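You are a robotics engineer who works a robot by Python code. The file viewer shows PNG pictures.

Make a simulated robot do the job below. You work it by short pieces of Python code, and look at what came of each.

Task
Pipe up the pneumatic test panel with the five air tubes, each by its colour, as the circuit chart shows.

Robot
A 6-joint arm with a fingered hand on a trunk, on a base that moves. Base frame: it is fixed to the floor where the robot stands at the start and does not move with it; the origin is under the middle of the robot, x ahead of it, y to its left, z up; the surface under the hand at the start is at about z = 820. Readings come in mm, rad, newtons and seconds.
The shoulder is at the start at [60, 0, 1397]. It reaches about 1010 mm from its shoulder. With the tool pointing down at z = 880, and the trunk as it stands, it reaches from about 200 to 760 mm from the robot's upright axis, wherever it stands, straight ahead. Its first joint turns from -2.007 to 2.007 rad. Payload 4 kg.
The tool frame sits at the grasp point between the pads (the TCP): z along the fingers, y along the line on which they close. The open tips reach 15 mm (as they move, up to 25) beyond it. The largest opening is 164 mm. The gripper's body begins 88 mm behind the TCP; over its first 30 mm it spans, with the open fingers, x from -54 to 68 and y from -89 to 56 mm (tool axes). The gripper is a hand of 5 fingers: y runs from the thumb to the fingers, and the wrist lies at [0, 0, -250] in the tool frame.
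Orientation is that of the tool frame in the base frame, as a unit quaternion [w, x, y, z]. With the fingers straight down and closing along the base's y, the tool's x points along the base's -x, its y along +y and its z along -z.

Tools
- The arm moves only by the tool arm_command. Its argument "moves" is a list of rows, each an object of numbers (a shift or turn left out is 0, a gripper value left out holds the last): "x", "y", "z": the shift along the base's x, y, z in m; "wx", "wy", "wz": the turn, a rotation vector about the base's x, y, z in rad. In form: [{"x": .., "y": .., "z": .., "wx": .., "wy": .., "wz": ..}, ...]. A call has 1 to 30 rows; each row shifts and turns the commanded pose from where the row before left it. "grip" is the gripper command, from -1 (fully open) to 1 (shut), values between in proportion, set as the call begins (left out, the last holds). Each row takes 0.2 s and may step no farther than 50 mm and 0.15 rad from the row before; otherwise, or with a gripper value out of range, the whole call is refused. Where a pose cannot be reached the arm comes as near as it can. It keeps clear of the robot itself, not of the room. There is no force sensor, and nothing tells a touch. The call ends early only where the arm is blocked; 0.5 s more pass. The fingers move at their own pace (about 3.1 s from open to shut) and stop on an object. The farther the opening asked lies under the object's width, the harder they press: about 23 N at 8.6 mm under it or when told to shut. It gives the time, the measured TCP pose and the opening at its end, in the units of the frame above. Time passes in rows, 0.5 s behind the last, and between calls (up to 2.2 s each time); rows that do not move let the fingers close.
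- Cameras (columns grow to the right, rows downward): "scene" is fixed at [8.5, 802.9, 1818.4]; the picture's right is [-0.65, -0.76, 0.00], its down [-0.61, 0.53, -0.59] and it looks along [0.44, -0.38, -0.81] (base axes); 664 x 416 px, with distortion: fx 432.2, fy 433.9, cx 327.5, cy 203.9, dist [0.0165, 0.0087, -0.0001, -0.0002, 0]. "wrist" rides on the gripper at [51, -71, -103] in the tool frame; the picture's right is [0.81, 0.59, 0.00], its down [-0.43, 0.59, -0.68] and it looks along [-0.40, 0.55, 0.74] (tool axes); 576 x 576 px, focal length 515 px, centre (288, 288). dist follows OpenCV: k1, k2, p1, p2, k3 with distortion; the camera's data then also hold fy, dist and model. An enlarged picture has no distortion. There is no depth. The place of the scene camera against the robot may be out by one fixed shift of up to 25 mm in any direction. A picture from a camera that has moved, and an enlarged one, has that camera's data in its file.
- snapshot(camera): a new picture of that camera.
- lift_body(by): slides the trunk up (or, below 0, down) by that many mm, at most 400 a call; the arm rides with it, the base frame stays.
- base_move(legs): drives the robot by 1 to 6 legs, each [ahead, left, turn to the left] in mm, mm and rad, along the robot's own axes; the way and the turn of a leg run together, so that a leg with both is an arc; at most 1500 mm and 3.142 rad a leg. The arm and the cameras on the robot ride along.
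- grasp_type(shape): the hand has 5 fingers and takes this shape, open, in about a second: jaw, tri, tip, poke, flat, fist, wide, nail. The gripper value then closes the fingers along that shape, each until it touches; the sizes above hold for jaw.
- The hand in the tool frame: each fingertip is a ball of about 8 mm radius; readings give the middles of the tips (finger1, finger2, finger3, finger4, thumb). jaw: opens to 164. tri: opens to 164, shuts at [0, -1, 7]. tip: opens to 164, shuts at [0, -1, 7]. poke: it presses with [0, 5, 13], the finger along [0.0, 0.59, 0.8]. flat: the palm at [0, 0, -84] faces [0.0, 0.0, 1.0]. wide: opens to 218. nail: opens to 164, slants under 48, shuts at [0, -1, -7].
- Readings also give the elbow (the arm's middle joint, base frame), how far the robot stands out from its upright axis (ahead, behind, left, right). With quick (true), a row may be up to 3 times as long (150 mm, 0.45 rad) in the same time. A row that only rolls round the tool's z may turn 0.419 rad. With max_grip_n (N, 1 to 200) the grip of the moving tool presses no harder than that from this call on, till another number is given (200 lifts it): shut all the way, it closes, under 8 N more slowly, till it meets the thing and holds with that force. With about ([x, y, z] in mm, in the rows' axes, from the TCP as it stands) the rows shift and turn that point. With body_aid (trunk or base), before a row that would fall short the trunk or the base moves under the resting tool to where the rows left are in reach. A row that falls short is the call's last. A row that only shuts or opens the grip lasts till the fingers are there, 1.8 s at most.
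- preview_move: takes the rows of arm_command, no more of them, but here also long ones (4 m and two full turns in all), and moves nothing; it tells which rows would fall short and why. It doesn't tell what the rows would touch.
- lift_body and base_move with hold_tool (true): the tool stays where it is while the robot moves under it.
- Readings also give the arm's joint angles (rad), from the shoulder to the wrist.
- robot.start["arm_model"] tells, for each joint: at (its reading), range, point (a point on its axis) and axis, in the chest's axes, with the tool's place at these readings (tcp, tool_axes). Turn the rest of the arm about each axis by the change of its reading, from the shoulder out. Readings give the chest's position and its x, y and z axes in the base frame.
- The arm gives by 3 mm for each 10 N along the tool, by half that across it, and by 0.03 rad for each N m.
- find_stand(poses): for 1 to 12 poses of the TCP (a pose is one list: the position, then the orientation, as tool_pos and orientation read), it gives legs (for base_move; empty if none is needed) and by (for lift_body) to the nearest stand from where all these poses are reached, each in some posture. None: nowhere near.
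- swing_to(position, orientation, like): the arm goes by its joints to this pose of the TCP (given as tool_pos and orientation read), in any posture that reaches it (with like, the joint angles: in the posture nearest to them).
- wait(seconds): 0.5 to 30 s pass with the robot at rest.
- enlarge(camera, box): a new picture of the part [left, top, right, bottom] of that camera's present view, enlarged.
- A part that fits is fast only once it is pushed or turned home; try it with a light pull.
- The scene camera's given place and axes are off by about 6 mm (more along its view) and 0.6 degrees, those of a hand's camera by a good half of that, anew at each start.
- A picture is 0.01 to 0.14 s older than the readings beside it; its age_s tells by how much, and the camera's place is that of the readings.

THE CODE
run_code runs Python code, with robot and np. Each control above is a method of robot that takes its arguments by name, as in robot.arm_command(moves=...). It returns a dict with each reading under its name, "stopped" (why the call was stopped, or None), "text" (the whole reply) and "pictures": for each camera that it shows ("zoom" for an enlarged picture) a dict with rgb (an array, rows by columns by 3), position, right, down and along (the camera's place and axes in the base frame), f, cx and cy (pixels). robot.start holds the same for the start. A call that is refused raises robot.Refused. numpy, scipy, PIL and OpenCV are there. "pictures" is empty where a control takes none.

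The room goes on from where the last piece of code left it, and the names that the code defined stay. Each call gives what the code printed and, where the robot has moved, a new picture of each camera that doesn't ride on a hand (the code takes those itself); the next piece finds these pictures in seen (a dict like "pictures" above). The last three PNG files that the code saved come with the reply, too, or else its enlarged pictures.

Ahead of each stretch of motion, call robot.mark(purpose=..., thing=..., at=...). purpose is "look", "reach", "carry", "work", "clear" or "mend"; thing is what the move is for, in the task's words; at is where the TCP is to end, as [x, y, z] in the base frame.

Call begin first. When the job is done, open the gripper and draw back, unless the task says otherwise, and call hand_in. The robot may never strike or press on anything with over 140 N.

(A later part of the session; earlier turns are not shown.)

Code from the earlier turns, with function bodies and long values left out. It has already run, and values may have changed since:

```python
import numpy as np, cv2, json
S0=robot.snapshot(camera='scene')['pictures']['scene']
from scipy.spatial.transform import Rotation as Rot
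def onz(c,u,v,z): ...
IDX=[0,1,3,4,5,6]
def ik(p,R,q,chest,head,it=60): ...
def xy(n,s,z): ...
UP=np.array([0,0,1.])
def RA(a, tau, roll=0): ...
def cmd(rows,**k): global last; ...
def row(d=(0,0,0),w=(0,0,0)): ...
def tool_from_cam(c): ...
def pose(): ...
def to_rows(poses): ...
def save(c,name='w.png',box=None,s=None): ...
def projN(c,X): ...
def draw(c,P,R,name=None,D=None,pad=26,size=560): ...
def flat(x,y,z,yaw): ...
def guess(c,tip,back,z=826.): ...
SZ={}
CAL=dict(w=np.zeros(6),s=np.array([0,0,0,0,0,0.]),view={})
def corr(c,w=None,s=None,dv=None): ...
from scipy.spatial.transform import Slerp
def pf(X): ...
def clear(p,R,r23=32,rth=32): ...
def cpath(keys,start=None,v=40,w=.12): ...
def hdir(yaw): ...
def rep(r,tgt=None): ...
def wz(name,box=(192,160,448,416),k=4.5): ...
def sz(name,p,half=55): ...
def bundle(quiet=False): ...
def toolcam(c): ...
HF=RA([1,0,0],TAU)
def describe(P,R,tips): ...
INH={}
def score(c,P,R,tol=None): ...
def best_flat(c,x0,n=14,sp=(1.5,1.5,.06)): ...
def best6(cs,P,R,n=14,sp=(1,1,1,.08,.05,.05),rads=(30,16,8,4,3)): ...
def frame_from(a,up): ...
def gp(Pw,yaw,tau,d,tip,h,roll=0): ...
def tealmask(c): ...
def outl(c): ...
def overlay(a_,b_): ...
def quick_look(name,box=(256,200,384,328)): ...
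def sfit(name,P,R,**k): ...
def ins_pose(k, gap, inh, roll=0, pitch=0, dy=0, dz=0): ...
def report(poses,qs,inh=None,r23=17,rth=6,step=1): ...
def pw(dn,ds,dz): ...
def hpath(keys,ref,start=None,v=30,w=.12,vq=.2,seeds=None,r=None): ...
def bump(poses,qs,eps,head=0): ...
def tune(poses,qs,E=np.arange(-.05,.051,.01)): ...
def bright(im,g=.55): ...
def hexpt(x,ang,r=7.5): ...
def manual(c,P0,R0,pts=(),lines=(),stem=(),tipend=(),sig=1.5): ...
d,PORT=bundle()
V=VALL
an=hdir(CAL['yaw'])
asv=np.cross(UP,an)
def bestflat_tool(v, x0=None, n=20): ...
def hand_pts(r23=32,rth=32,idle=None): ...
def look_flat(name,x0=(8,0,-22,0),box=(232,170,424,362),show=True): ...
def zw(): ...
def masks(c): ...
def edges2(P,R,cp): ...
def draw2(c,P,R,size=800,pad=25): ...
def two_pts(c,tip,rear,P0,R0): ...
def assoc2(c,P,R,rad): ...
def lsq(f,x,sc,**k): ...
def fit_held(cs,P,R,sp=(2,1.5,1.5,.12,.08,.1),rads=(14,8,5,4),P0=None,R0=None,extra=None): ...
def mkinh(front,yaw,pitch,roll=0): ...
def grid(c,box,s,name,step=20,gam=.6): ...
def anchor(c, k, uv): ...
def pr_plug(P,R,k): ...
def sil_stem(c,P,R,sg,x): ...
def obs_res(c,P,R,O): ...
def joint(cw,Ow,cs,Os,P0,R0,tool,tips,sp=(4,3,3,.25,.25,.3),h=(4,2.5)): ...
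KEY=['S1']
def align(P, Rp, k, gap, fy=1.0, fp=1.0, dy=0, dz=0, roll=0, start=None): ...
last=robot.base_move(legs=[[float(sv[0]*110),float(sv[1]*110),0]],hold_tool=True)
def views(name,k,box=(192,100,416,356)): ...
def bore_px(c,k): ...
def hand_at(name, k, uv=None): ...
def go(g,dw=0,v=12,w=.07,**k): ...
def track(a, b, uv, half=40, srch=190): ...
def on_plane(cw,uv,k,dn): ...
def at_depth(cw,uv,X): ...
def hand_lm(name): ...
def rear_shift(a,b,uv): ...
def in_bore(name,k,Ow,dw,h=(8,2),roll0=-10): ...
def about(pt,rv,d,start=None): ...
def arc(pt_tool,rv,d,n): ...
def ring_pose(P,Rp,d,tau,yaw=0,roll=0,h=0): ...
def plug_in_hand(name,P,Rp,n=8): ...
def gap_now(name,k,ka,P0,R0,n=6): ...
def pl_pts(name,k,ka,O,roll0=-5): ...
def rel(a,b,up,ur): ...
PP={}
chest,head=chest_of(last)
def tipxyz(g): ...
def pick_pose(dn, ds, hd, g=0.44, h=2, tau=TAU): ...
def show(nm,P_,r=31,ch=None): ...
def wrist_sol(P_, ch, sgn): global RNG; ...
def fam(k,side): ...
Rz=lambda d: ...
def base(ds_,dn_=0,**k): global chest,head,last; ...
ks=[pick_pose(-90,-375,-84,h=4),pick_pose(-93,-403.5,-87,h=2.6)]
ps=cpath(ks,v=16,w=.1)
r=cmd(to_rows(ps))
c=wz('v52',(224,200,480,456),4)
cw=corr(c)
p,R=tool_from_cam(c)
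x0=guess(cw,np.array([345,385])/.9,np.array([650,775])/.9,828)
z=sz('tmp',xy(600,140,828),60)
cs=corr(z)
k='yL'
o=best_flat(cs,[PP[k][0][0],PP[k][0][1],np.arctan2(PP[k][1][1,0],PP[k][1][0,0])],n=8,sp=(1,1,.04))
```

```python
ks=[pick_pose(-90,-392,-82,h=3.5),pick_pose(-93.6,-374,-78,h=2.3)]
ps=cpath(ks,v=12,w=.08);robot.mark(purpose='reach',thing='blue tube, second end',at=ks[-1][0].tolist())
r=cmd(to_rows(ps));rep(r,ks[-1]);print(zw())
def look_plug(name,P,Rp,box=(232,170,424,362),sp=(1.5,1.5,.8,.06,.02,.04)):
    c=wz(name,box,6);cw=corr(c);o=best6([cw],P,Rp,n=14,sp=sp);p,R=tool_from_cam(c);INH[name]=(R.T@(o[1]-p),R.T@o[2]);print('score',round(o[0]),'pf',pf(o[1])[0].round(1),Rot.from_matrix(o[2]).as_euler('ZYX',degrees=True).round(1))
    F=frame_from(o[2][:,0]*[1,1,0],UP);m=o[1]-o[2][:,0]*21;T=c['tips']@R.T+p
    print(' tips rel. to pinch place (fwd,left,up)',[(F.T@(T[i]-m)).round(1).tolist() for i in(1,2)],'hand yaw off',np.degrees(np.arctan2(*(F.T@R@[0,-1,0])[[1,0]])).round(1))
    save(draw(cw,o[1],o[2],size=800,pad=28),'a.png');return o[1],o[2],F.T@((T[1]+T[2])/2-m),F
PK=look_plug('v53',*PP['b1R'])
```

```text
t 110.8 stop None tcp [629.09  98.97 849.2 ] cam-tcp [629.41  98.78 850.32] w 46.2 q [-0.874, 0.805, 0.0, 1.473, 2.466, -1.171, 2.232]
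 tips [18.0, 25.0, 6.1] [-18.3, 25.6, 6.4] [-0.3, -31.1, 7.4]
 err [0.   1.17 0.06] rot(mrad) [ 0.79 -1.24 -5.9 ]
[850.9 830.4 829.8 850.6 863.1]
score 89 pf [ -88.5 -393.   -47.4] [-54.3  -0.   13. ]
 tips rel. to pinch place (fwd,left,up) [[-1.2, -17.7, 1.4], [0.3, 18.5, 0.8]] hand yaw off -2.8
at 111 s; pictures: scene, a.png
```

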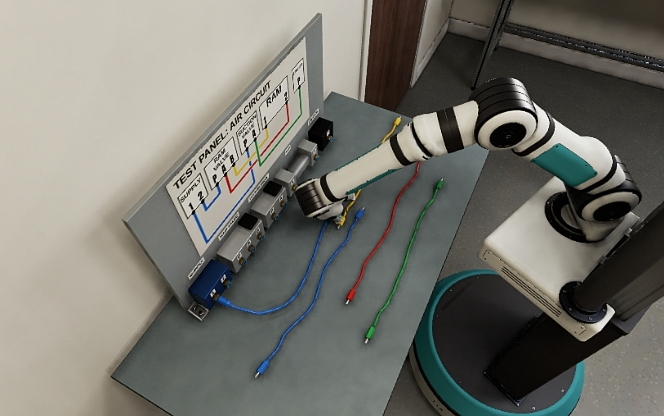

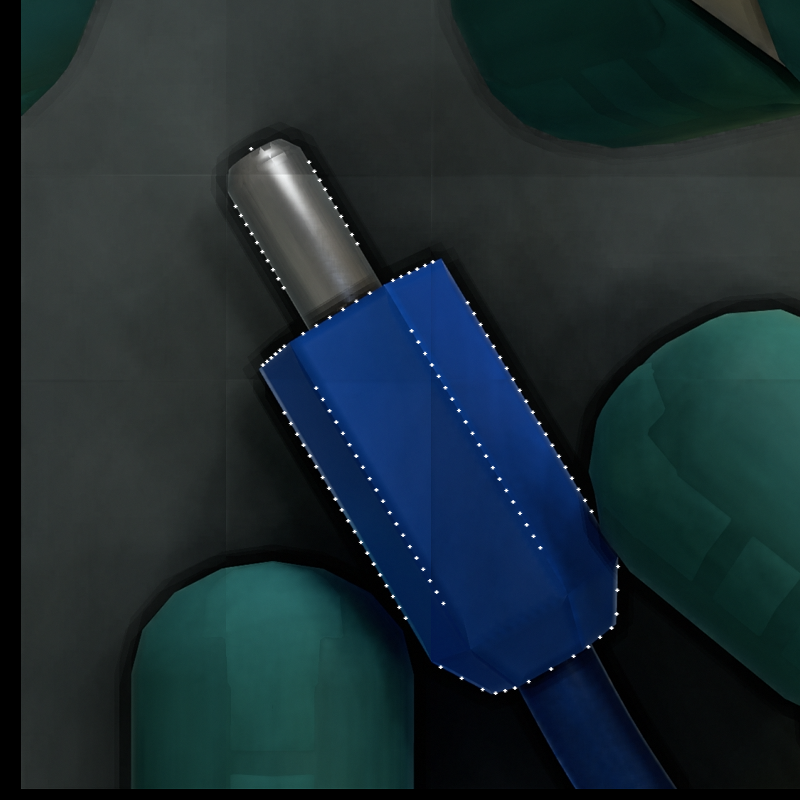

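```python
def close_on(PK,dh=0,g=.9,N=4):
    off,F=PK[2],PK[3];a,l=F[:,0],F[:,1];e=np.clip(off-[0,0,1.2],-2.5,2.5)
    rows=[row(-a*(b+e[0]*w_)-l*e[1]*w_+[0,0,-d-(e[2]+dh)*w_]) for d,b,w_ in((2.6,2.6,.7),(2.2,2.4,.3),(1.6,1.8,0),(1.0,1.0,0),(.7,.6,0))]
    r=cmd(rows,grip=g,max_grip_n=N);rep(r);print(r['fingertips'],zw());return r
def look_held(name,show=True):
    c=wz(name,(208,150,416,358),5.54)
    if show: save(bright(c['rgb'],.75),'a.png',s=.8)
    return c
close_on(PK);c=look_held('v54')
```

```text
t 112.4 stop None tcp [626.8  107.76 842.1 ] cam-tcp [627.13 106.67 842.69] w 11.5 q [-0.887, 0.82, 0.0, 1.463, 2.47, -1.173, 2.243]
 tips [12.2, 10.8, 7.2] [-12.7, 10.3, 6.0] [-0.3, -10.5, 4.7]
[[10.0, -2.8, 4.6], [12.2, 10.8, 7.2], [-12.7, 10.3, 6.0], [-9.6, -3.1, 4.9], [-0.3, -10.5, 4.7]] [840.7 830.4 831.7 840.6 845.2]
at 112 s; pictures: scene, a.png
```

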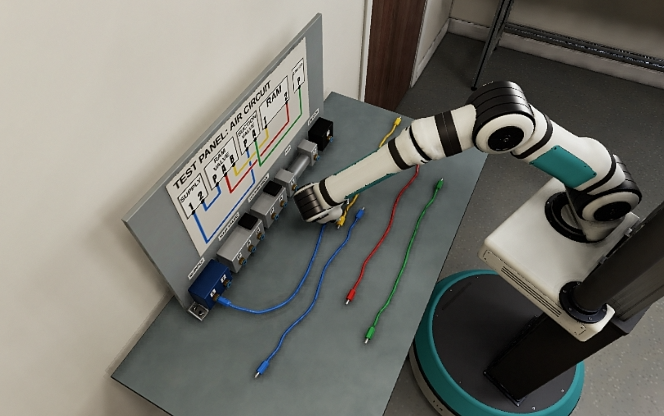

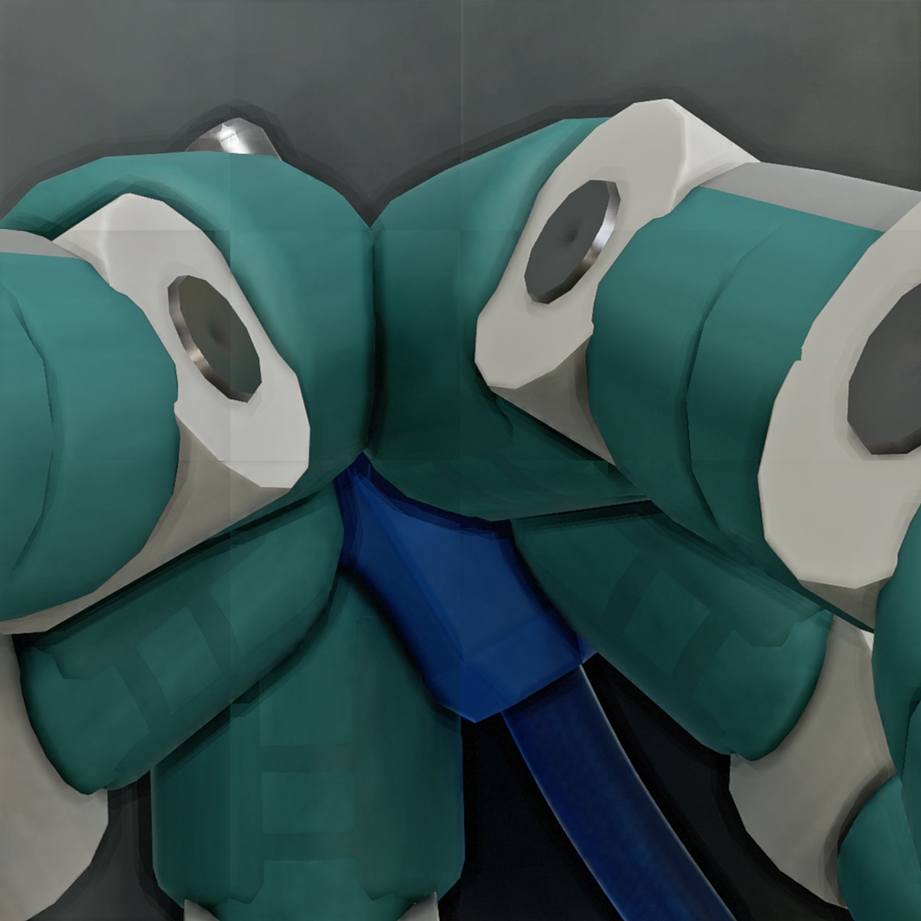

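```python
from scipy.optimize import minimize
def rod(A,a0,B,L,th=None,N=24,tail=7.):
    # clamped at A (dn,ds) leaving along angle a0; pinned at B, tail mm beyond the tube's end; returns angles
    l=L/N;th=np.linspace(a0,a0,N+1) if th is None else th.copy();ln=np.r_[np.full(N,l),tail]
    def E(x):
        d=np.diff(np.r_[a0,x]);e=np.array(A)+[ln@np.cos(x),ln@np.sin(x)]-B;w_=np.r_[2,np.ones(N-1),2];wd=w_*d
        g=2*wd;g[:-1]-=2*wd[1:];g=g+.02*(-e[0]*ln*np.sin(x)+e[1]*ln*np.cos(x));return wd@d+.01*e@e,g
    return minimize(E,th,jac=True,method='BFGS').x
def rod_xy(A,th,L,tail=7.): ln=np.r_[np.full(len(th)-1,L/(len(th)-1)),tail];return np.array(A)+np.c_[np.cumsum(ln*np.cos(th)),np.cumsum(ln*np.sin(th))]
cs0=corr(S0);pts=[(231,305,872),(243,311,862),(258,313,850),(275,310,838),(290,300,828),(303,285,825),(313,265,825),(318,245,825),(323,228,826)]
X=np.array([onz(cs0,*q_) for q_ in pts]);print(pf(X).round(0).tolist(),np.linalg.norm(np.diff(X,axis=0),axis=1).sum())
for L in(420,450):
    th=np.linspace(np.pi,np.pi*1.6,25)
    for B in((-94,-374),(-100,-340),(-90,-305),(-72,-275),(-55,-258),(-44,-253),(-21,-253)):
        th=rod((-28,0),np.pi,np.array(B),L,th);Y=rod_xy((-28,0),th,L);print(L,B,'heading',round(np.degrees(th[-1])-360),'apex',Y[Y[:,0].argmin()].round(0))
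```

```text
[[-30.0, -2.0, -4.0], [-59.0, -5.0, -14.0], [-88.0, -20.0, -26.0], [-115.0, -48.0, -38.0], [-131.0, -89.0, -48.0], [-139.0, -138.0, -51.0], [-135.0, -198.0, -51.0], [-118.0, -255.0, -51.0], [-106.0, -307.0, -50.0]] 374.2883612873608
420 (-94, -374) heading -77 apex [-130. -160.]
420 (-100, -340) heading -62 apex [-163. -153.]
420 (-90, -305) heading -47 apex [-182. -134.]
420 (-72, -275) heading -34 apex [-188. -124.]
420 (-55, -258) heading -25 apex [-187. -122.]
420 (-44, -253) heading -22 apex [-183. -107.]
420 (-21, -253) heading -19 apex [-172. -118.]
450 (-94, -374) heading -64 apex [-160. -154.]
450 (-100, -340) heading -53 apex [-187. -150.]
450 (-90, -305) heading -39 apex [-201. -133.]
450 (-72, -275) heading -27 apex [-206. -124.]
450 (-55, -258) heading -19 apex [-203. -124.]
450 (-44, -253) heading -16 apex [-199. -108.]
450 (-21, -253) heading -13 apex [-188. -119.]
at 112 s; pictures: none, as the robot has not moved
```

```python
PIN=np.array([0,10.3,6.7])
def carry_key(dn,ds,dz,hd,tau=37,roll=0):
    R=RA(hdir(CAL['yaw']+np.radians(hd)),np.radians(tau),np.radians(roll));return pw(dn,ds,dz)-R@PIN,R
def check(ps,r=12):
    q=last['joint angles'];o=[]
    for P_ in ps: q,e=ik(*P_,q,chest,head);o.append((q[IDX].copy(),e,clear(*P_,max(r,15),r)))
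    print(len(ps),'rows; j5',[round(x[0][3],2) for x in o[::3]],'j6',[round(x[0][4],2) for x in o[::3]],'end',o[-1][0].round(2),'err',round(max(x[1] for x in o),4),'min clear',min(x[2] for x in o));t=robot.preview_move(moves=to_rows(ps))['text'];print(t[:22] if t.startswith('every') else t);return t.startswith('every')
inh=mkinh((18.5,0,-11),-3,-12);goal=ins_pose('SP',10,inh);p,R=pose()
ks=[(p+UP*9,R),carry_key(-97,-355,-18,-68),carry_key(-90,-308,-2,-45),carry_key(-70,-272,3,-20),goal]
ps=cpath(ks,v=18,w=.11)
if check(ps):
    robot.mark(purpose='carry',thing='blue tube to Suction valve P',at=goal[0].tolist());r=cmd(to_rows(ps));rep(r,goal);print(r['fingertips'])
    c,z=views('v55','SP');save(bright(c['rgb'],.7),'a.png',s=.85);grid(z,(182,100,482,320),3.3,'b.png',20,.6)
```

```text
17 rows; j5 [np.float64(2.47), np.float64(2.43), np.float64(2.33), np.float64(2.24), np.float64(2.19), np.float64(2.33)] j6 [np.float64(-1.18), np.float64(-1.13), np.float64(-0.98), np.float64(-0.8), np.float64(-0.59), np.float64(-0.39)] end [-0.89  0.59  1.72  2.38 -0.37  1.12] err 0.0001 min clear (np.float64(19.7), 'th', 'SP')
every row is in reach

t 116.3 stop None tcp [682.18 232.83 889.6 ] cam-tcp [683.02 232.23 891.74] w 11.0 q [-0.89, 0.576, 0.0, 1.737, 2.363, -0.358, 1.14]
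 tips [12.2, 10.8, 7.2] [-12.0, 9.9, 7.8] [0.4, -11.4, 5.3]
 err [ 0.96 -0.35  0.73] rot(mrad) [ 2.79 -0.57 -0.57]
[[10.0, -2.8, 4.6], [12.2, 10.8, 7.2], [-12.0, 9.9, 7.8], [-9.6, -3.1, 4.9], [0.4, -11.4, 5.3]]
at 116 s; pictures: scene, a.png, b.png
```

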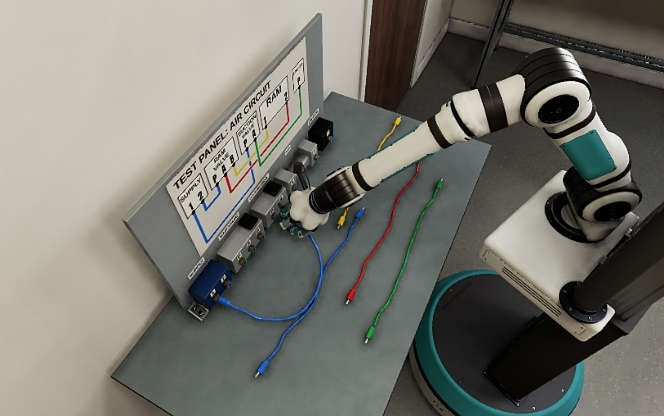

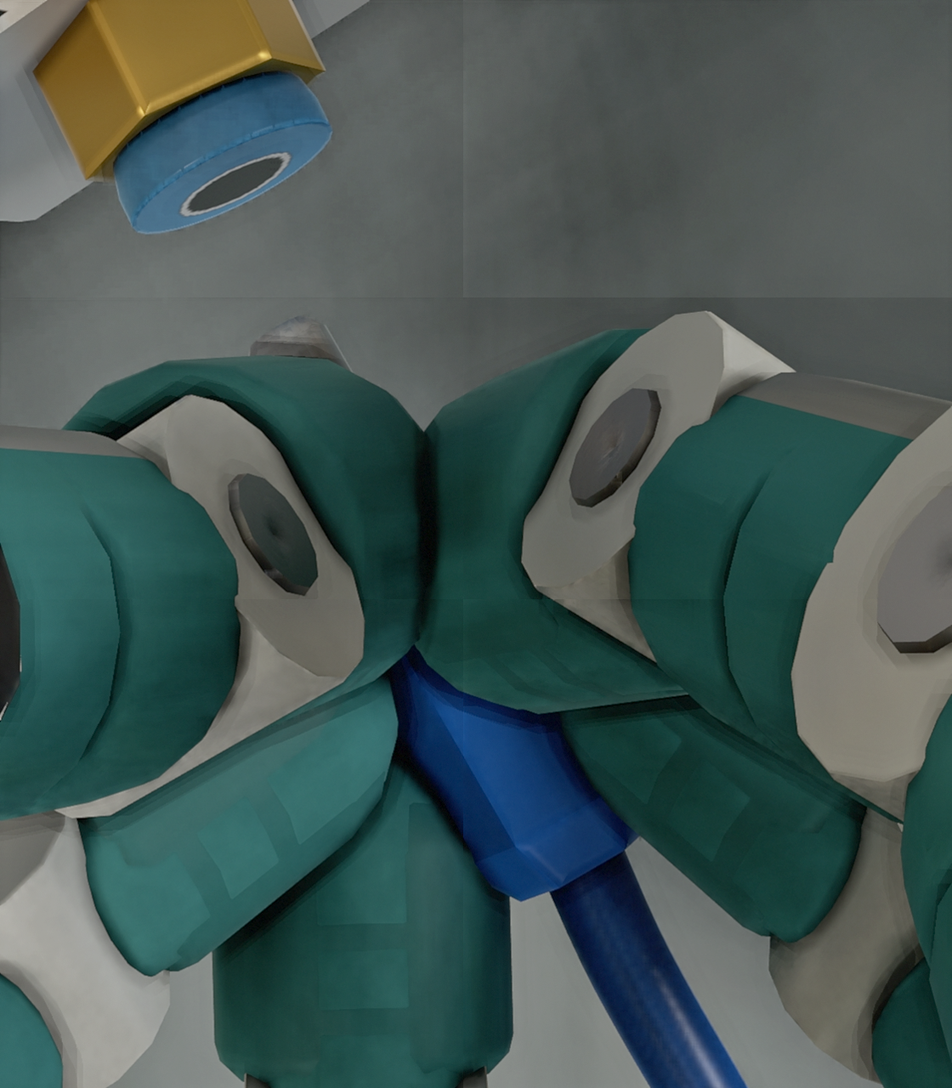

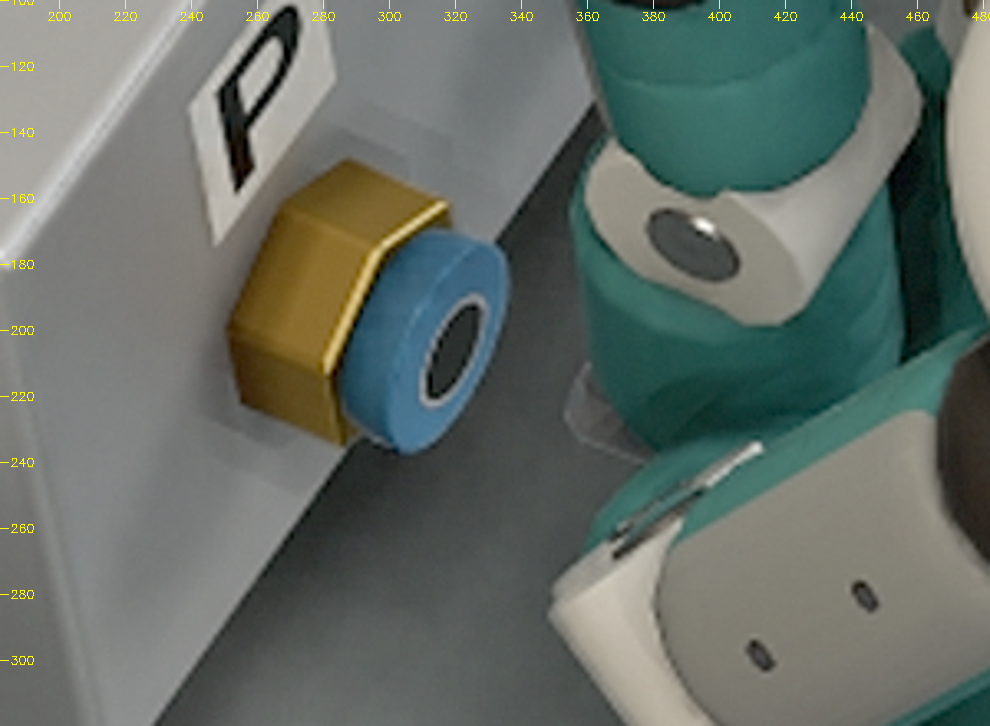

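```python
def two(name,b1,b2,s=3.2):
    A=grid(V[name],b1,s,None,20,.55);B=grid(V[name],b2,s,None,20,.55);H=max(len(A),len(B));pad=lambda x:np.pad(x,((0,H-len(x)),(0,6),(0,0)));save(np.hstack([pad(A),pad(B)]),'a.png',s=1)
two('v55',(270,340,440,460),(520,900,780,1090),3)
grid(SZ['v55'],(300,180,400,260),9,'b.png',10,.6);print(bore_px(V['v55'],'SP'),bore_px(SZ['v55'],'SP'))
```

```text
[276.82 216.74] [319.47 206.25]
at 116 s; pictures: a.png, b.png
```

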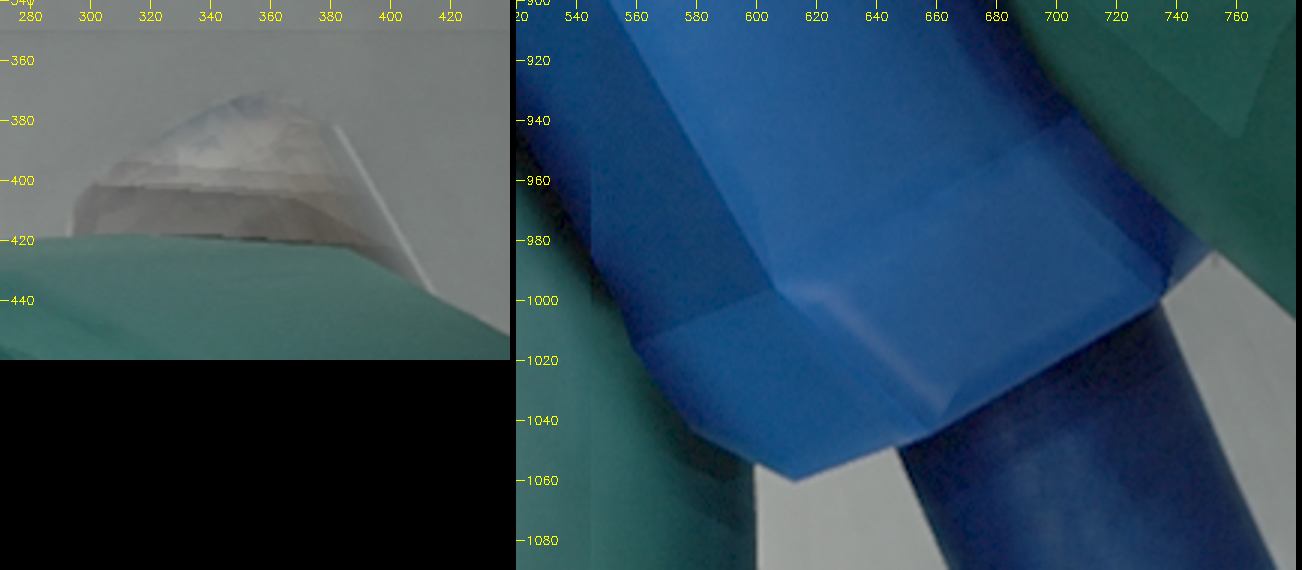

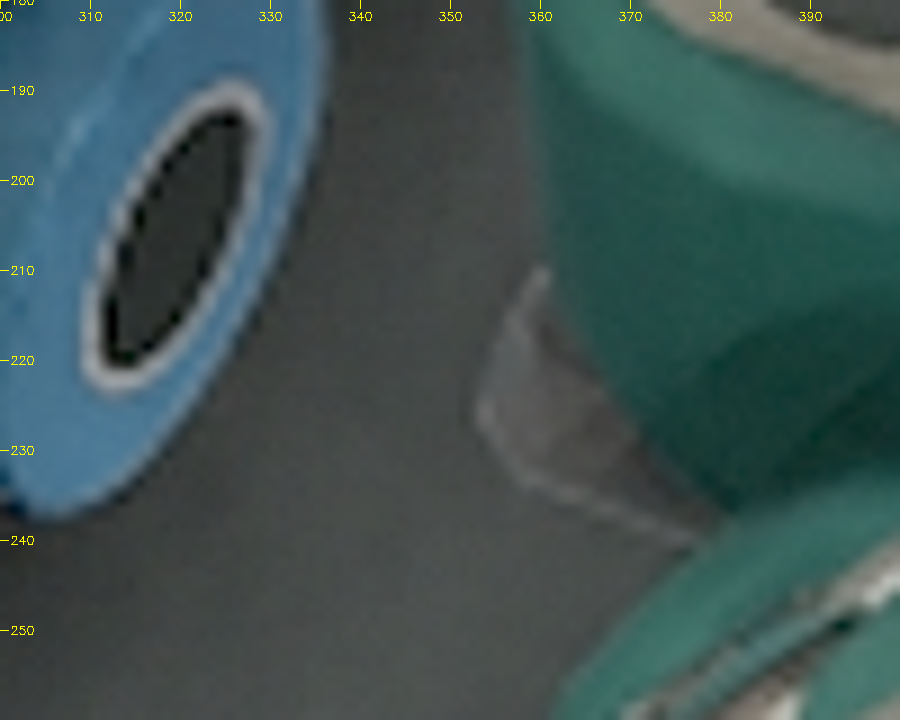

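```python
_old=obs_res
def obs_res(c,P,R,O):
    o=list(_old(c,P,R,[i for i in O if i[0]!='e']));pr=lambda X:projN(c,np.atleast_2d(X)@R.T+P)
    for it in O:
        if it[0]=='e':
            th=np.linspace(0,2*np.pi,48);ring=pr(np.c_[np.full(48,13.35),2.05*np.cos(th),2.05*np.sin(th)]);t=pr([13.5,0,0])[0]-pr([0,0,0])[0];t/=np.linalg.norm(t);o.append((np.array(it[1])@t-(ring@t).max())/it[2])
    return np.array(o)
def measure(name,k,Ow,Os,inh0,uw=None,us=None,h=(2.5,2)):
    KEY[0]=k;p,R,dw,cw=hand_at(name,k,uw);cs=anchor(SZ[name],k,bore_px(SZ[name],k) if us is None else us)[0] if Os else None
    P,Rp,dl=joint(cw,Ow,cs,Os,p+R@inh0[0],R@inh0[1],(p,R),V[name]['tips'],h=h);pr_plug(P,Rp,k);INH[name]=(R.T@(P-p-dl),R.T@Rp);describe(*INH[name],V[name]['tips'])
    save(np.hstack([draw2(toolcam(V[name]),*INH[name],size=700)]+([draw(cs,P,Rp,size=700)] if Os else [])),'a.png',s=1);return P,Rp,p+dl,R,dw+dl
Ow=[('s',1,[(383,383),(414,437)],1.2),('e',(327,384),2),('p',hexpt(-24,60),(607,997),3),('p',hexpt(-28,60,5),(657,1045),2.5),('p',hexpt(-28,0,5),(613,1060),1.5),('p',hexpt(-28,120,5),(735,1000),2),('p',hexpt(-24,0),(561,1016),3)]
Os=[('s',-1,[(360,233.7),(377,240.7)],.6),('e',(355.5,218),.8)]
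M=measure('v55','SP',Ow,Os,mkinh((18.5,0,-11),-3,-12,22))
```

```text
bore px [276.8 216.7] offset [-1.  -0.2 -0.3]
res [ 0.  -0.3 -0.4  0.9  0.8  0.2  2.1 -1.1  0.5  0.3 -5.6  1.6 -0.5  0.1  0.3 -0.  -0.1 -0.1  0.5  0.  -0.1  0.3 -2.   0.3  0.4]
sd [0.11 0.06 0.54 0.02 0.02 0.   0.42] dlos -2.02
tip rel port (in,left,up) [-10.5   0.6   3.5] yaw(left+),pitch(down+),roll [ 3.4 -3.4 22.1]
front(level frame) [ 18.48   0.98 -10.56] tip [31.5  1.1 -7. ] yaw,pitch(down+),roll [  0.54 -15.29  21.2 ]
   finger 1 in plug frame [-20.56 -10.91   7.77]
   finger 2 in plug frame [-19.26  11.6   -1.07]
   finger 4 in plug frame [-2.56  4.76 15.9 ]
at 116 s; pictures: a.png
```

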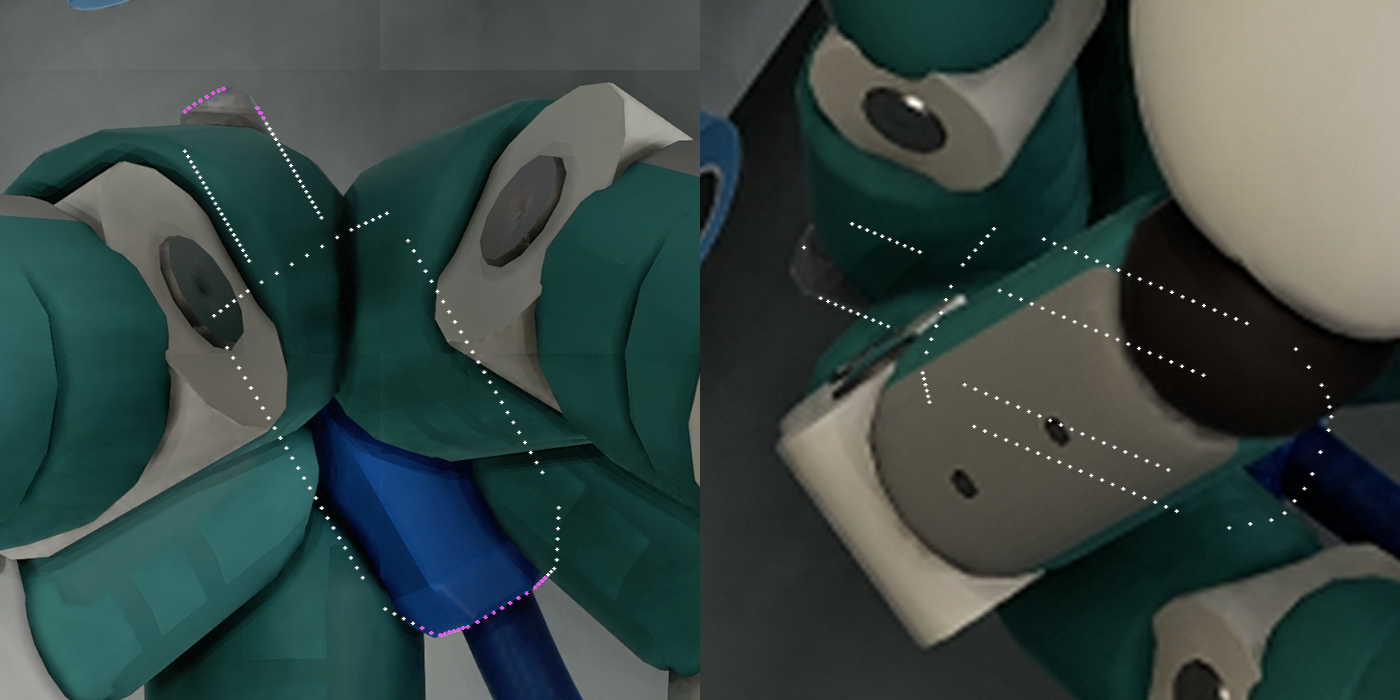

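```python
M=measure('v55','SP',Ow[:-1],Os,mkinh((18.5,0,-11),-3,-12,22))
P,Rp,p,R,dw=M;g=align(P,Rp,'SP',3,1,1,start=(p,R))
robot.mark(purpose='carry',thing='blue tube to Suction valve P',at=g[0].tolist())
r=go(g,dw,v=6,w=.04);rep(r);print(r['fingertips'])
c,z=views('v56','SP');save(bright(c['rgb'],.7),'a.png',s=.85);grid(z,(260,160,400,270),7,'b.png',10,.6)
```

```text
bore px [276.8 216.7] offset [-1.  -0.2 -0.3]
res [-0.  -0.1 -0.   0.5  0.5  0.2 -0.1 -0.   0.1  0.3 -0.7  0.1  0.3 -0.2 -0.1 -0.1  0.5  0.2 -0.1  0.2 -2.   0.3  0.4]
sd [0.12 0.07 0.56 0.02 0.02 0.   0.42] dlos -1.99
tip rel port (in,left,up) [-10.5   0.6   3.5] yaw(left+),pitch(down+),roll [ 3.1 -3.2 24.5]
front(level frame) [ 18.48   1.02 -10.5 ] tip [31.51  1.08 -6.97] yaw,pitch(down+),roll [  0.26 -15.13  23.69]
   finger 1 in plug frame [-20.53 -10.75   8.17]
   finger 2 in plug frame [-19.34  11.38  -1.61]
   finger 4 in plug frame [-2.63  5.35 15.65]
t 117.4 stop None tcp [691.06 233.46 888.6 ] cam-tcp [689.88 232.5  890.66] w 11.0 q [-0.885, 0.616, 0.0, 1.651, 2.531, -0.44, 1.016]
 tips [12.2, 10.8, 7.2] [-12.0, 9.9, 7.8] [0.4, -11.4, 5.3]
[[10.0, -2.8, 4.6], [12.2, 10.8, 7.2], [-12.0, 9.9, 7.8], [-9.6, -3.1, 4.9], [0.4, -11.4, 5.3]]
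at 117 s; pictures: scene, a.png, b.png
```

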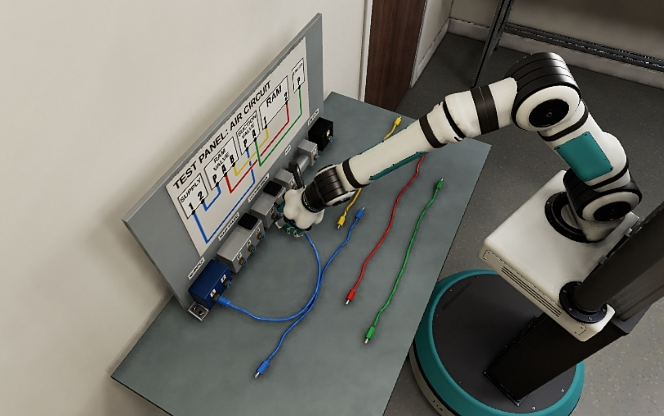

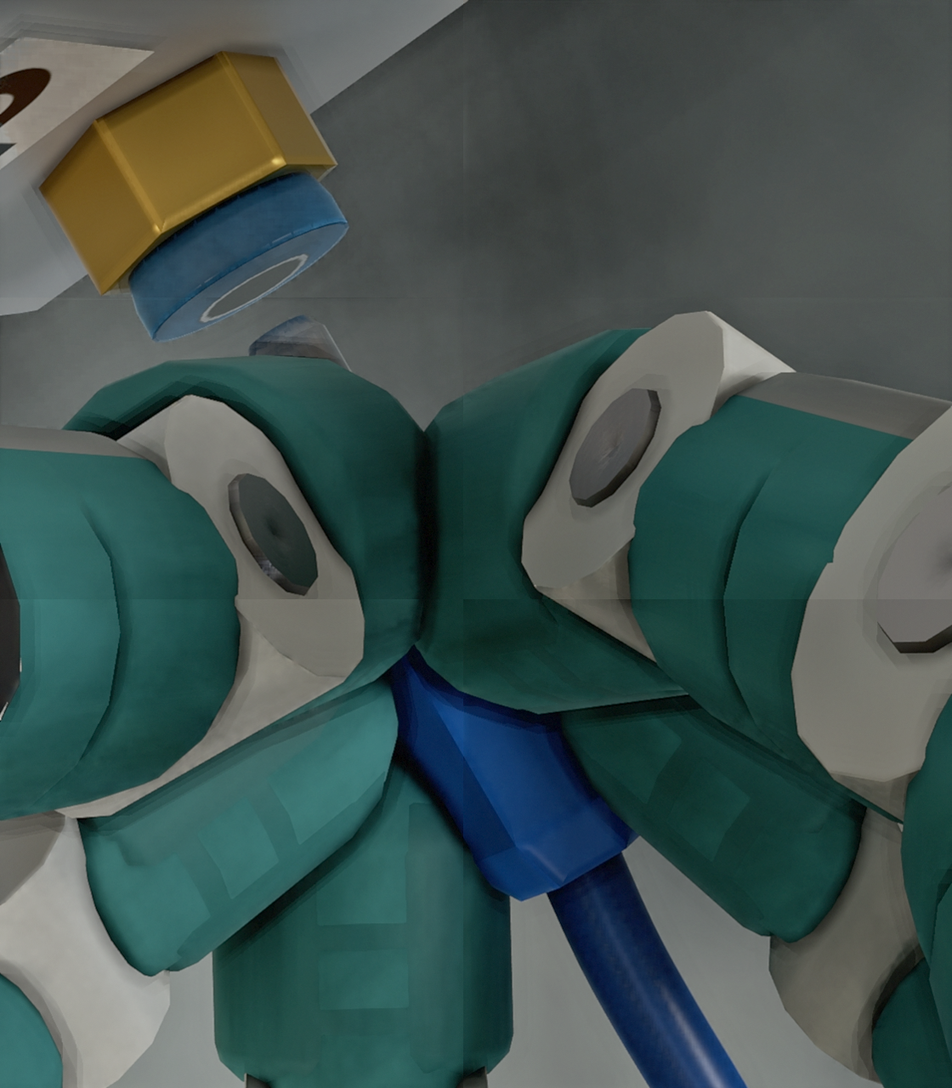

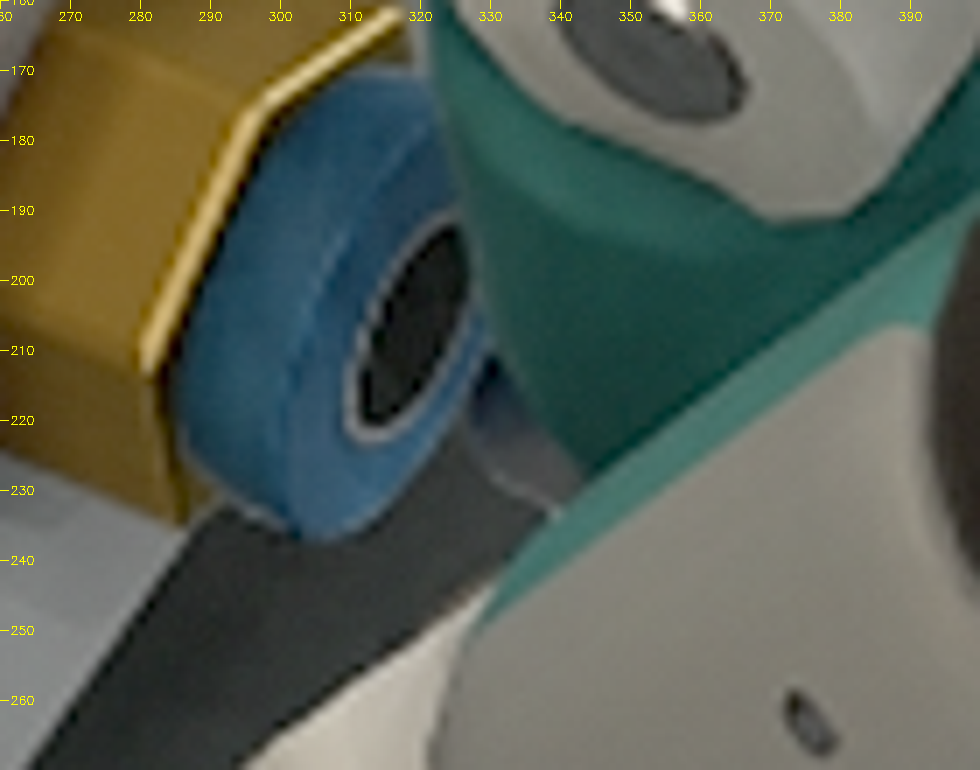

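```python
rear_shift('v55','v56',(613,1055))
Os=[('s',-1,[(331.5,228.8),(339,232.5)],.6),('e',(327.3,215),1.)]
M=measure('v56','SP',Ow[:-1],Os,INH['v55'],uw=np.array([254.5,288])/.85,us=(319.47,206.25))
```

```text
rear moved px [0. 0.] 1.0 mm [0. 0.]
bore px [299.4 338.8] offset [-0.   0.2  0.1]
res [-0.  -0.1 -0.1  0.2  0.4  0.  -0.1  0.  -0.   0.1 -0.2  0.4 -0.2 -0.2 -0.   0.   0.2  0.   0.  -0.  -0.7  0.3  0.4]
sd [0.1  0.07 0.61 0.02 0.02 0.   0.45] dlos -0.66
tip rel port (in,left,up) [-3.   0.3 -0.4] yaw(left+),pitch(down+),roll [ 0.2  0.5 24.8]
front(level frame) [ 18.53   1.11 -10.75] tip [31.59  1.2  -7.32] yaw,pitch(down+),roll [  0.4  -14.72  23.69]
   finger 1 in plug frame [-20.57 -10.74   8.28]
   finger 2 in plug frame [-19.32  11.38  -1.5 ]
   finger 4 in plug frame [-2.74  5.37 15.89]
at 117 s; pictures: a.png
```

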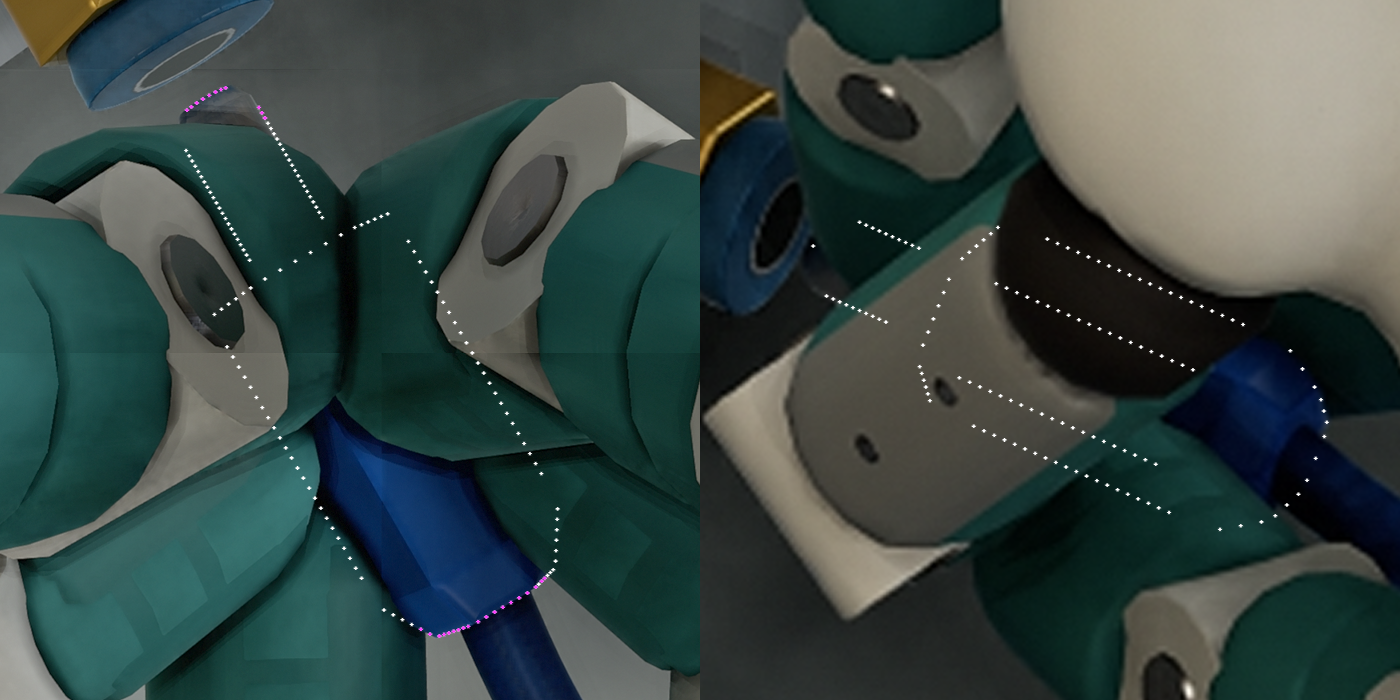

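```python
p,R=pose();robot.mark(purpose='work',thing='blue tube into Suction valve P',at=(p+an*11).tolist())
r=cmd([row(an*2.75-asv*.2+UP*.3)]+[row(an*2.75)]*3);rep(r);print(r['fingertips'],pf(pose()[0])-pf(p))
c,z=views('v57','SP');save(bright(c['rgb'],.7),'a.png',s=.85)
u,sc=track('v56','v57',(265,100),40,250);print('port px',u-[265,100],sc,np.linalg.norm(u-[265,100])*142/c['f']);rear_shift('v56','v57',(613,1055))
```

```text
t 118.6 stop None tcp [699.99 233.43 887.2 ] cam-tcp [699.92 232.08 889.06] w 11.3 q [-0.876, 0.635, 0.0, 1.618, 2.557, -0.449, 0.981]
 tips [12.2, 10.8, 7.2] [-12.0, 9.9, 7.8] [0.1, -11.0, 5.5]
[[10.0, -2.8, 4.6], [12.2, 10.8, 7.2], [-12.0, 9.9, 7.8], [-9.6, -3.1, 4.9], [0.1, -11.0, 5.5]] [[10.05 -0.29 -1.61]]
port px [ 85 162] 0.94 10.090595951947282
rear moved px [2. 8.] 0.98 mm [0.1 0.5]
at 119 s; pictures: scene, a.png
```

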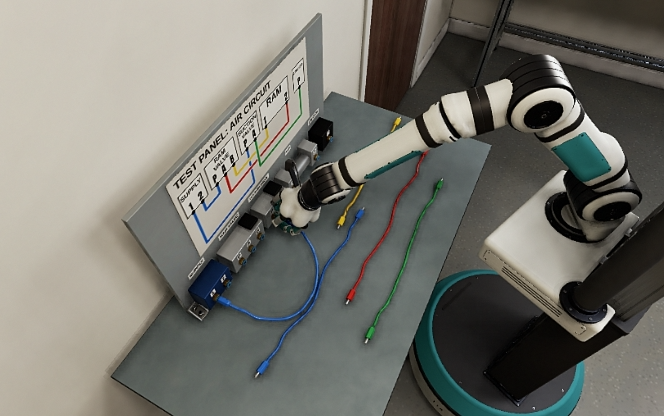

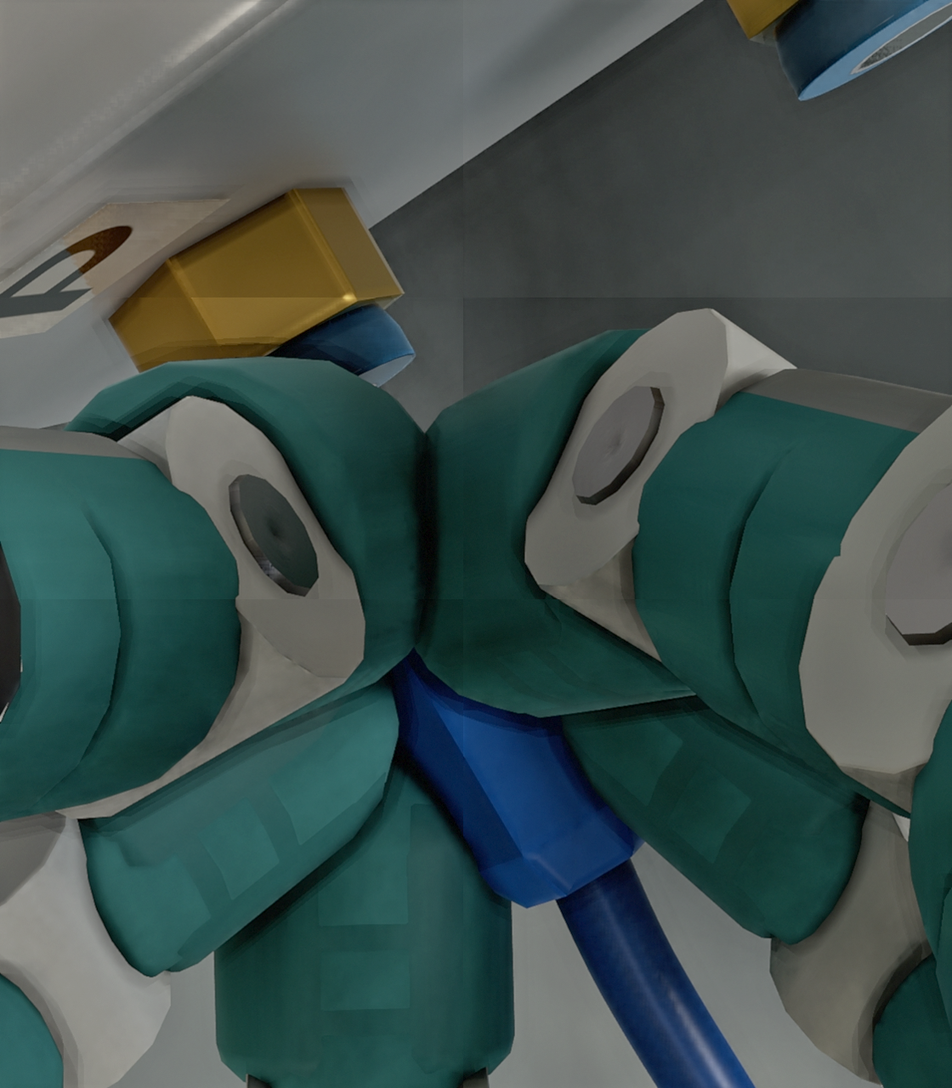

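```python
def regrip_path(k,depth,dw,tau=53,yaw=0,g=.56,d=20.5,roll=0):
    p,R=pose();Pf,Rf=PORT[k]-an*(13.5-depth)-dw,frame_from(an,UP);goal=ring_pose(Pf,Rf,d,tau,yaw,roll,h=.3)
    t0=np.degrees(np.arccos(-R[2,2]));R1=Slerp([0,1],Rot.from_matrix([R,goal[1]]))(.22).as_matrix();c0=p+R@[0,0,7]
    k1=(c0+UP*11-an*3-R1@[0,0,7],R1);R2=Slerp([0,1],Rot.from_matrix([R,goal[1]]))(.72).as_matrix();k2=(Pf-an*(d+.5)+UP*15-R2@[0,0,7],R2)
    ps=cpath([k1,k2,goal],v=8,w=.085);q=last['joint angles'];r_=49-41*g
    for i,P_ in enumerate(ps):
        q,e=ik(*P_,q,chest,head);rr=min(r_,12+5*i);f2=Rf.T@(P_[0]+P_[1]@[max(12,.588*rr),.809*rr,7]-Pf);print(q[4:].round(2),round(e,3),clear(P_[0]+dw,P_[1],rr,rr)[:3],f2.round(0))
    return ps,goal
ps,goal=regrip_path('SP',6.6,M[4]);print(robot.preview_move(moves=to_rows(ps))['text'][:22])
```

```text
[ 2.56 -0.45  0.97] 0.0 (np.float64(2.6), 'th', 'SP') [-19. -13.   2.]
[ 2.53 -0.45  1.  ] 0.0 (np.float64(4.4), 'th', 'SP') [-23. -13.   2.]
[ 2.45 -0.43  1.08] 0.0 (np.float64(4.9), 'th', 'box3') [-27. -14.   5.]
[ 2.21 -0.39  1.33] 0.0 (np.float64(6.2), 'th', 'box3') [-32. -16.   5.]
[ 1.87 -0.37  1.67] 0.0 (np.float64(11.5), 'th', 'box3') [-35. -16.   3.]
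[ 1.55 -0.4   1.99] 0.0 (np.float64(14.7), 'th', 'box3') [-35. -15.  -1.]
[ 1.34 -0.44  2.21] 0.0 (np.float64(11.6), 'th', 'SP') [-34. -15.  -8.]
[ 1.25 -0.47  2.31] 0.0 (np.float64(8.2), 'th', 'SP') [-33. -15. -14.]
[ 1.21 -0.49  2.35] 0.0 (np.float64(6.6), 'th', 'SP') [-33. -15. -17.]
every row is in reach
at 119 s; pictures: scene
```

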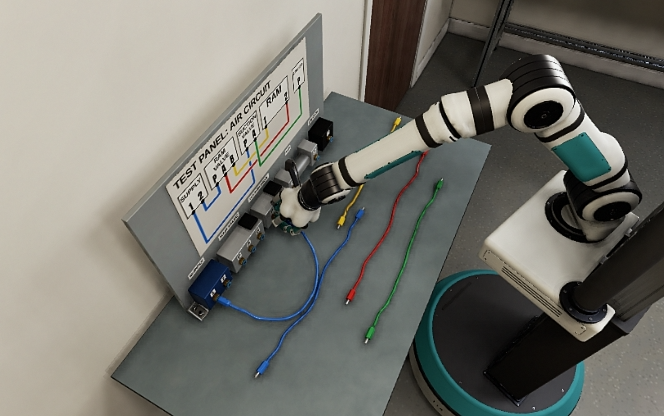

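```python
def regrip_path(k,depth,dw,tau=53,yaw=0,g=.56,d=20.5,roll=0,verbose=False):
    p,R=pose();Pf,Rf=PORT[k]-an*(13.5-depth)-dw,frame_from(an,UP);goal=ring_pose(Pf,Rf,d,tau,yaw,roll,h=.3);S=Slerp([0,1],Rot.from_matrix([R,goal[1]]));c0=p+R@[0,0,7]
    mk=lambda c,t:(c-S(t).as_matrix()@[0,0,7],S(t).as_matrix())
    pre=[(p,R),mk(c0+UP*6.5+an*1,.05),mk(c0+UP*12.5+an*.5,.18)]
    ps=pre+cpath([mk(c0+UP*12-an*5,.42),mk(Pf-an*(d+.5)+UP*14,.78),goal],start=pre[-1],v=10,w=.1)[1:];q=last['joint angles'];r_=49-41*g;out=[]
    for i,P_ in enumerate(ps):
        q,e=ik(*P_,q,chest,head);rr=min(r_,12+5*i);f2=Rf.T@(P_[0]+P_[1]@[max(12,.588*rr),.809*rr,7]-Pf);out.append((q[4:].round(2),round(e,3),clear(P_[0]+dw,P_[1],rr,rr)[:3],f2.round(0)))
    if verbose: [print(*o) for o in out]
    t=robot.preview_move(moves=to_rows(ps))['text'];print(len(ps),'rows',min(o[2] for o in out),out[-1][0],t[:22] if t.startswith('every') else t)
    return ps,goal,t.startswith('every')
def ring_look(name,k,depth):
    c=wz(name,(176,100,420,404),4.5);cw=corr(c);p,R=tool_from_cam(c);best=None
    for ro in(0,.26,.52,.78):
        o=best6([cw],PORT[k]-an*(13.5-depth),frame_from(an,UP)@Rot.from_euler('x',ro).as_matrix(),n=5,sp=(1.5,1.2,1,.06,.03,.03))
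        if best is None or o[0]>best[0]: best=o
    o=best;F=frame_from(an,UP);e=F.T@(p+R@[0,0,7]-(o[1]-an*20.5));print('score',round(o[0]),'centre off',e.round(1),end=' ');pr_plug(o[1],o[2],k);save(draw(cw,o[1],o[2],size=800,pad=32),'a.png');return e,o[1],o[2]
ps,goal,ok=regrip_path('SP',6.6,M[4],verbose=True)
if ok:
    robot.mark(purpose='reach',thing='blue tube in Suction valve P',at=goal[0].tolist());r=cmd(to_rows(ps),grip=.56);rep(r,goal);E=ring_look('v58','SP',6.6)
```

```text
[ 2.56 -0.45  0.97] 0.0 (np.float64(2.6), 'th', 'SP') [-19. -13.   2.]
[ 2.53 -0.45  1.01] 0.0 (np.float64(6.4), 'th', 'box3') [-22. -13.   6.]
[ 2.4  -0.42  1.14] 0.0 (np.float64(3.8), 'th', 'box3') [-25. -14.   9.]
[ 2.28 -0.4   1.25] 0.0 (np.float64(3.3), 'th', 'box3') [-29. -16.   7.]
[ 2.03 -0.37  1.51] 0.0 (np.float64(7.9), 'th', 'box3') [-32. -16.   5.]
[ 1.65 -0.39  1.9 ] 0.0 (np.float64(13.7), 'th', 'box3') [-35. -15.   1.]
[ 1.36 -0.44  2.19] 0.0 (np.float64(12.9), 'th', 'SP') [-34. -15.  -7.]
[ 1.25 -0.47  2.3 ] 0.0 (np.float64(8.6), 'th', 'SP') [-34. -15. -13.]
[ 1.21 -0.49  2.35] 0.0 (np.float64(6.6), 'th', 'SP') [-33. -15. -17.]
9 rows (np.float64(2.6), 'th', 'SP') [ 1.21 -0.49  2.35] every row is in reach

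t 120.7 stop None tcp [689.47 236.47 877.7 ] cam-tcp [690.87 233.88 880.54] w 35.4 q [-0.96, 0.627, 0.0, 1.866, 1.203, -0.489, 2.36]
 tips [14.7, 22.0, 7.6] [-15.2, 20.8, 6.8] [0.3, -25.4, 7.1]
 err [2.38 0.32 0.27] rot(mrad) [-0.01  2.19 -1.69]
score 67 centre off [-0.   0.7 -0.4] tip rel port (in,left,up) [ 9.1 -1.2  1.3] yaw(left+),pitch(down+),roll [-3.8 -4.2 24.8]
at 121 s; pictures: scene, a.png
```

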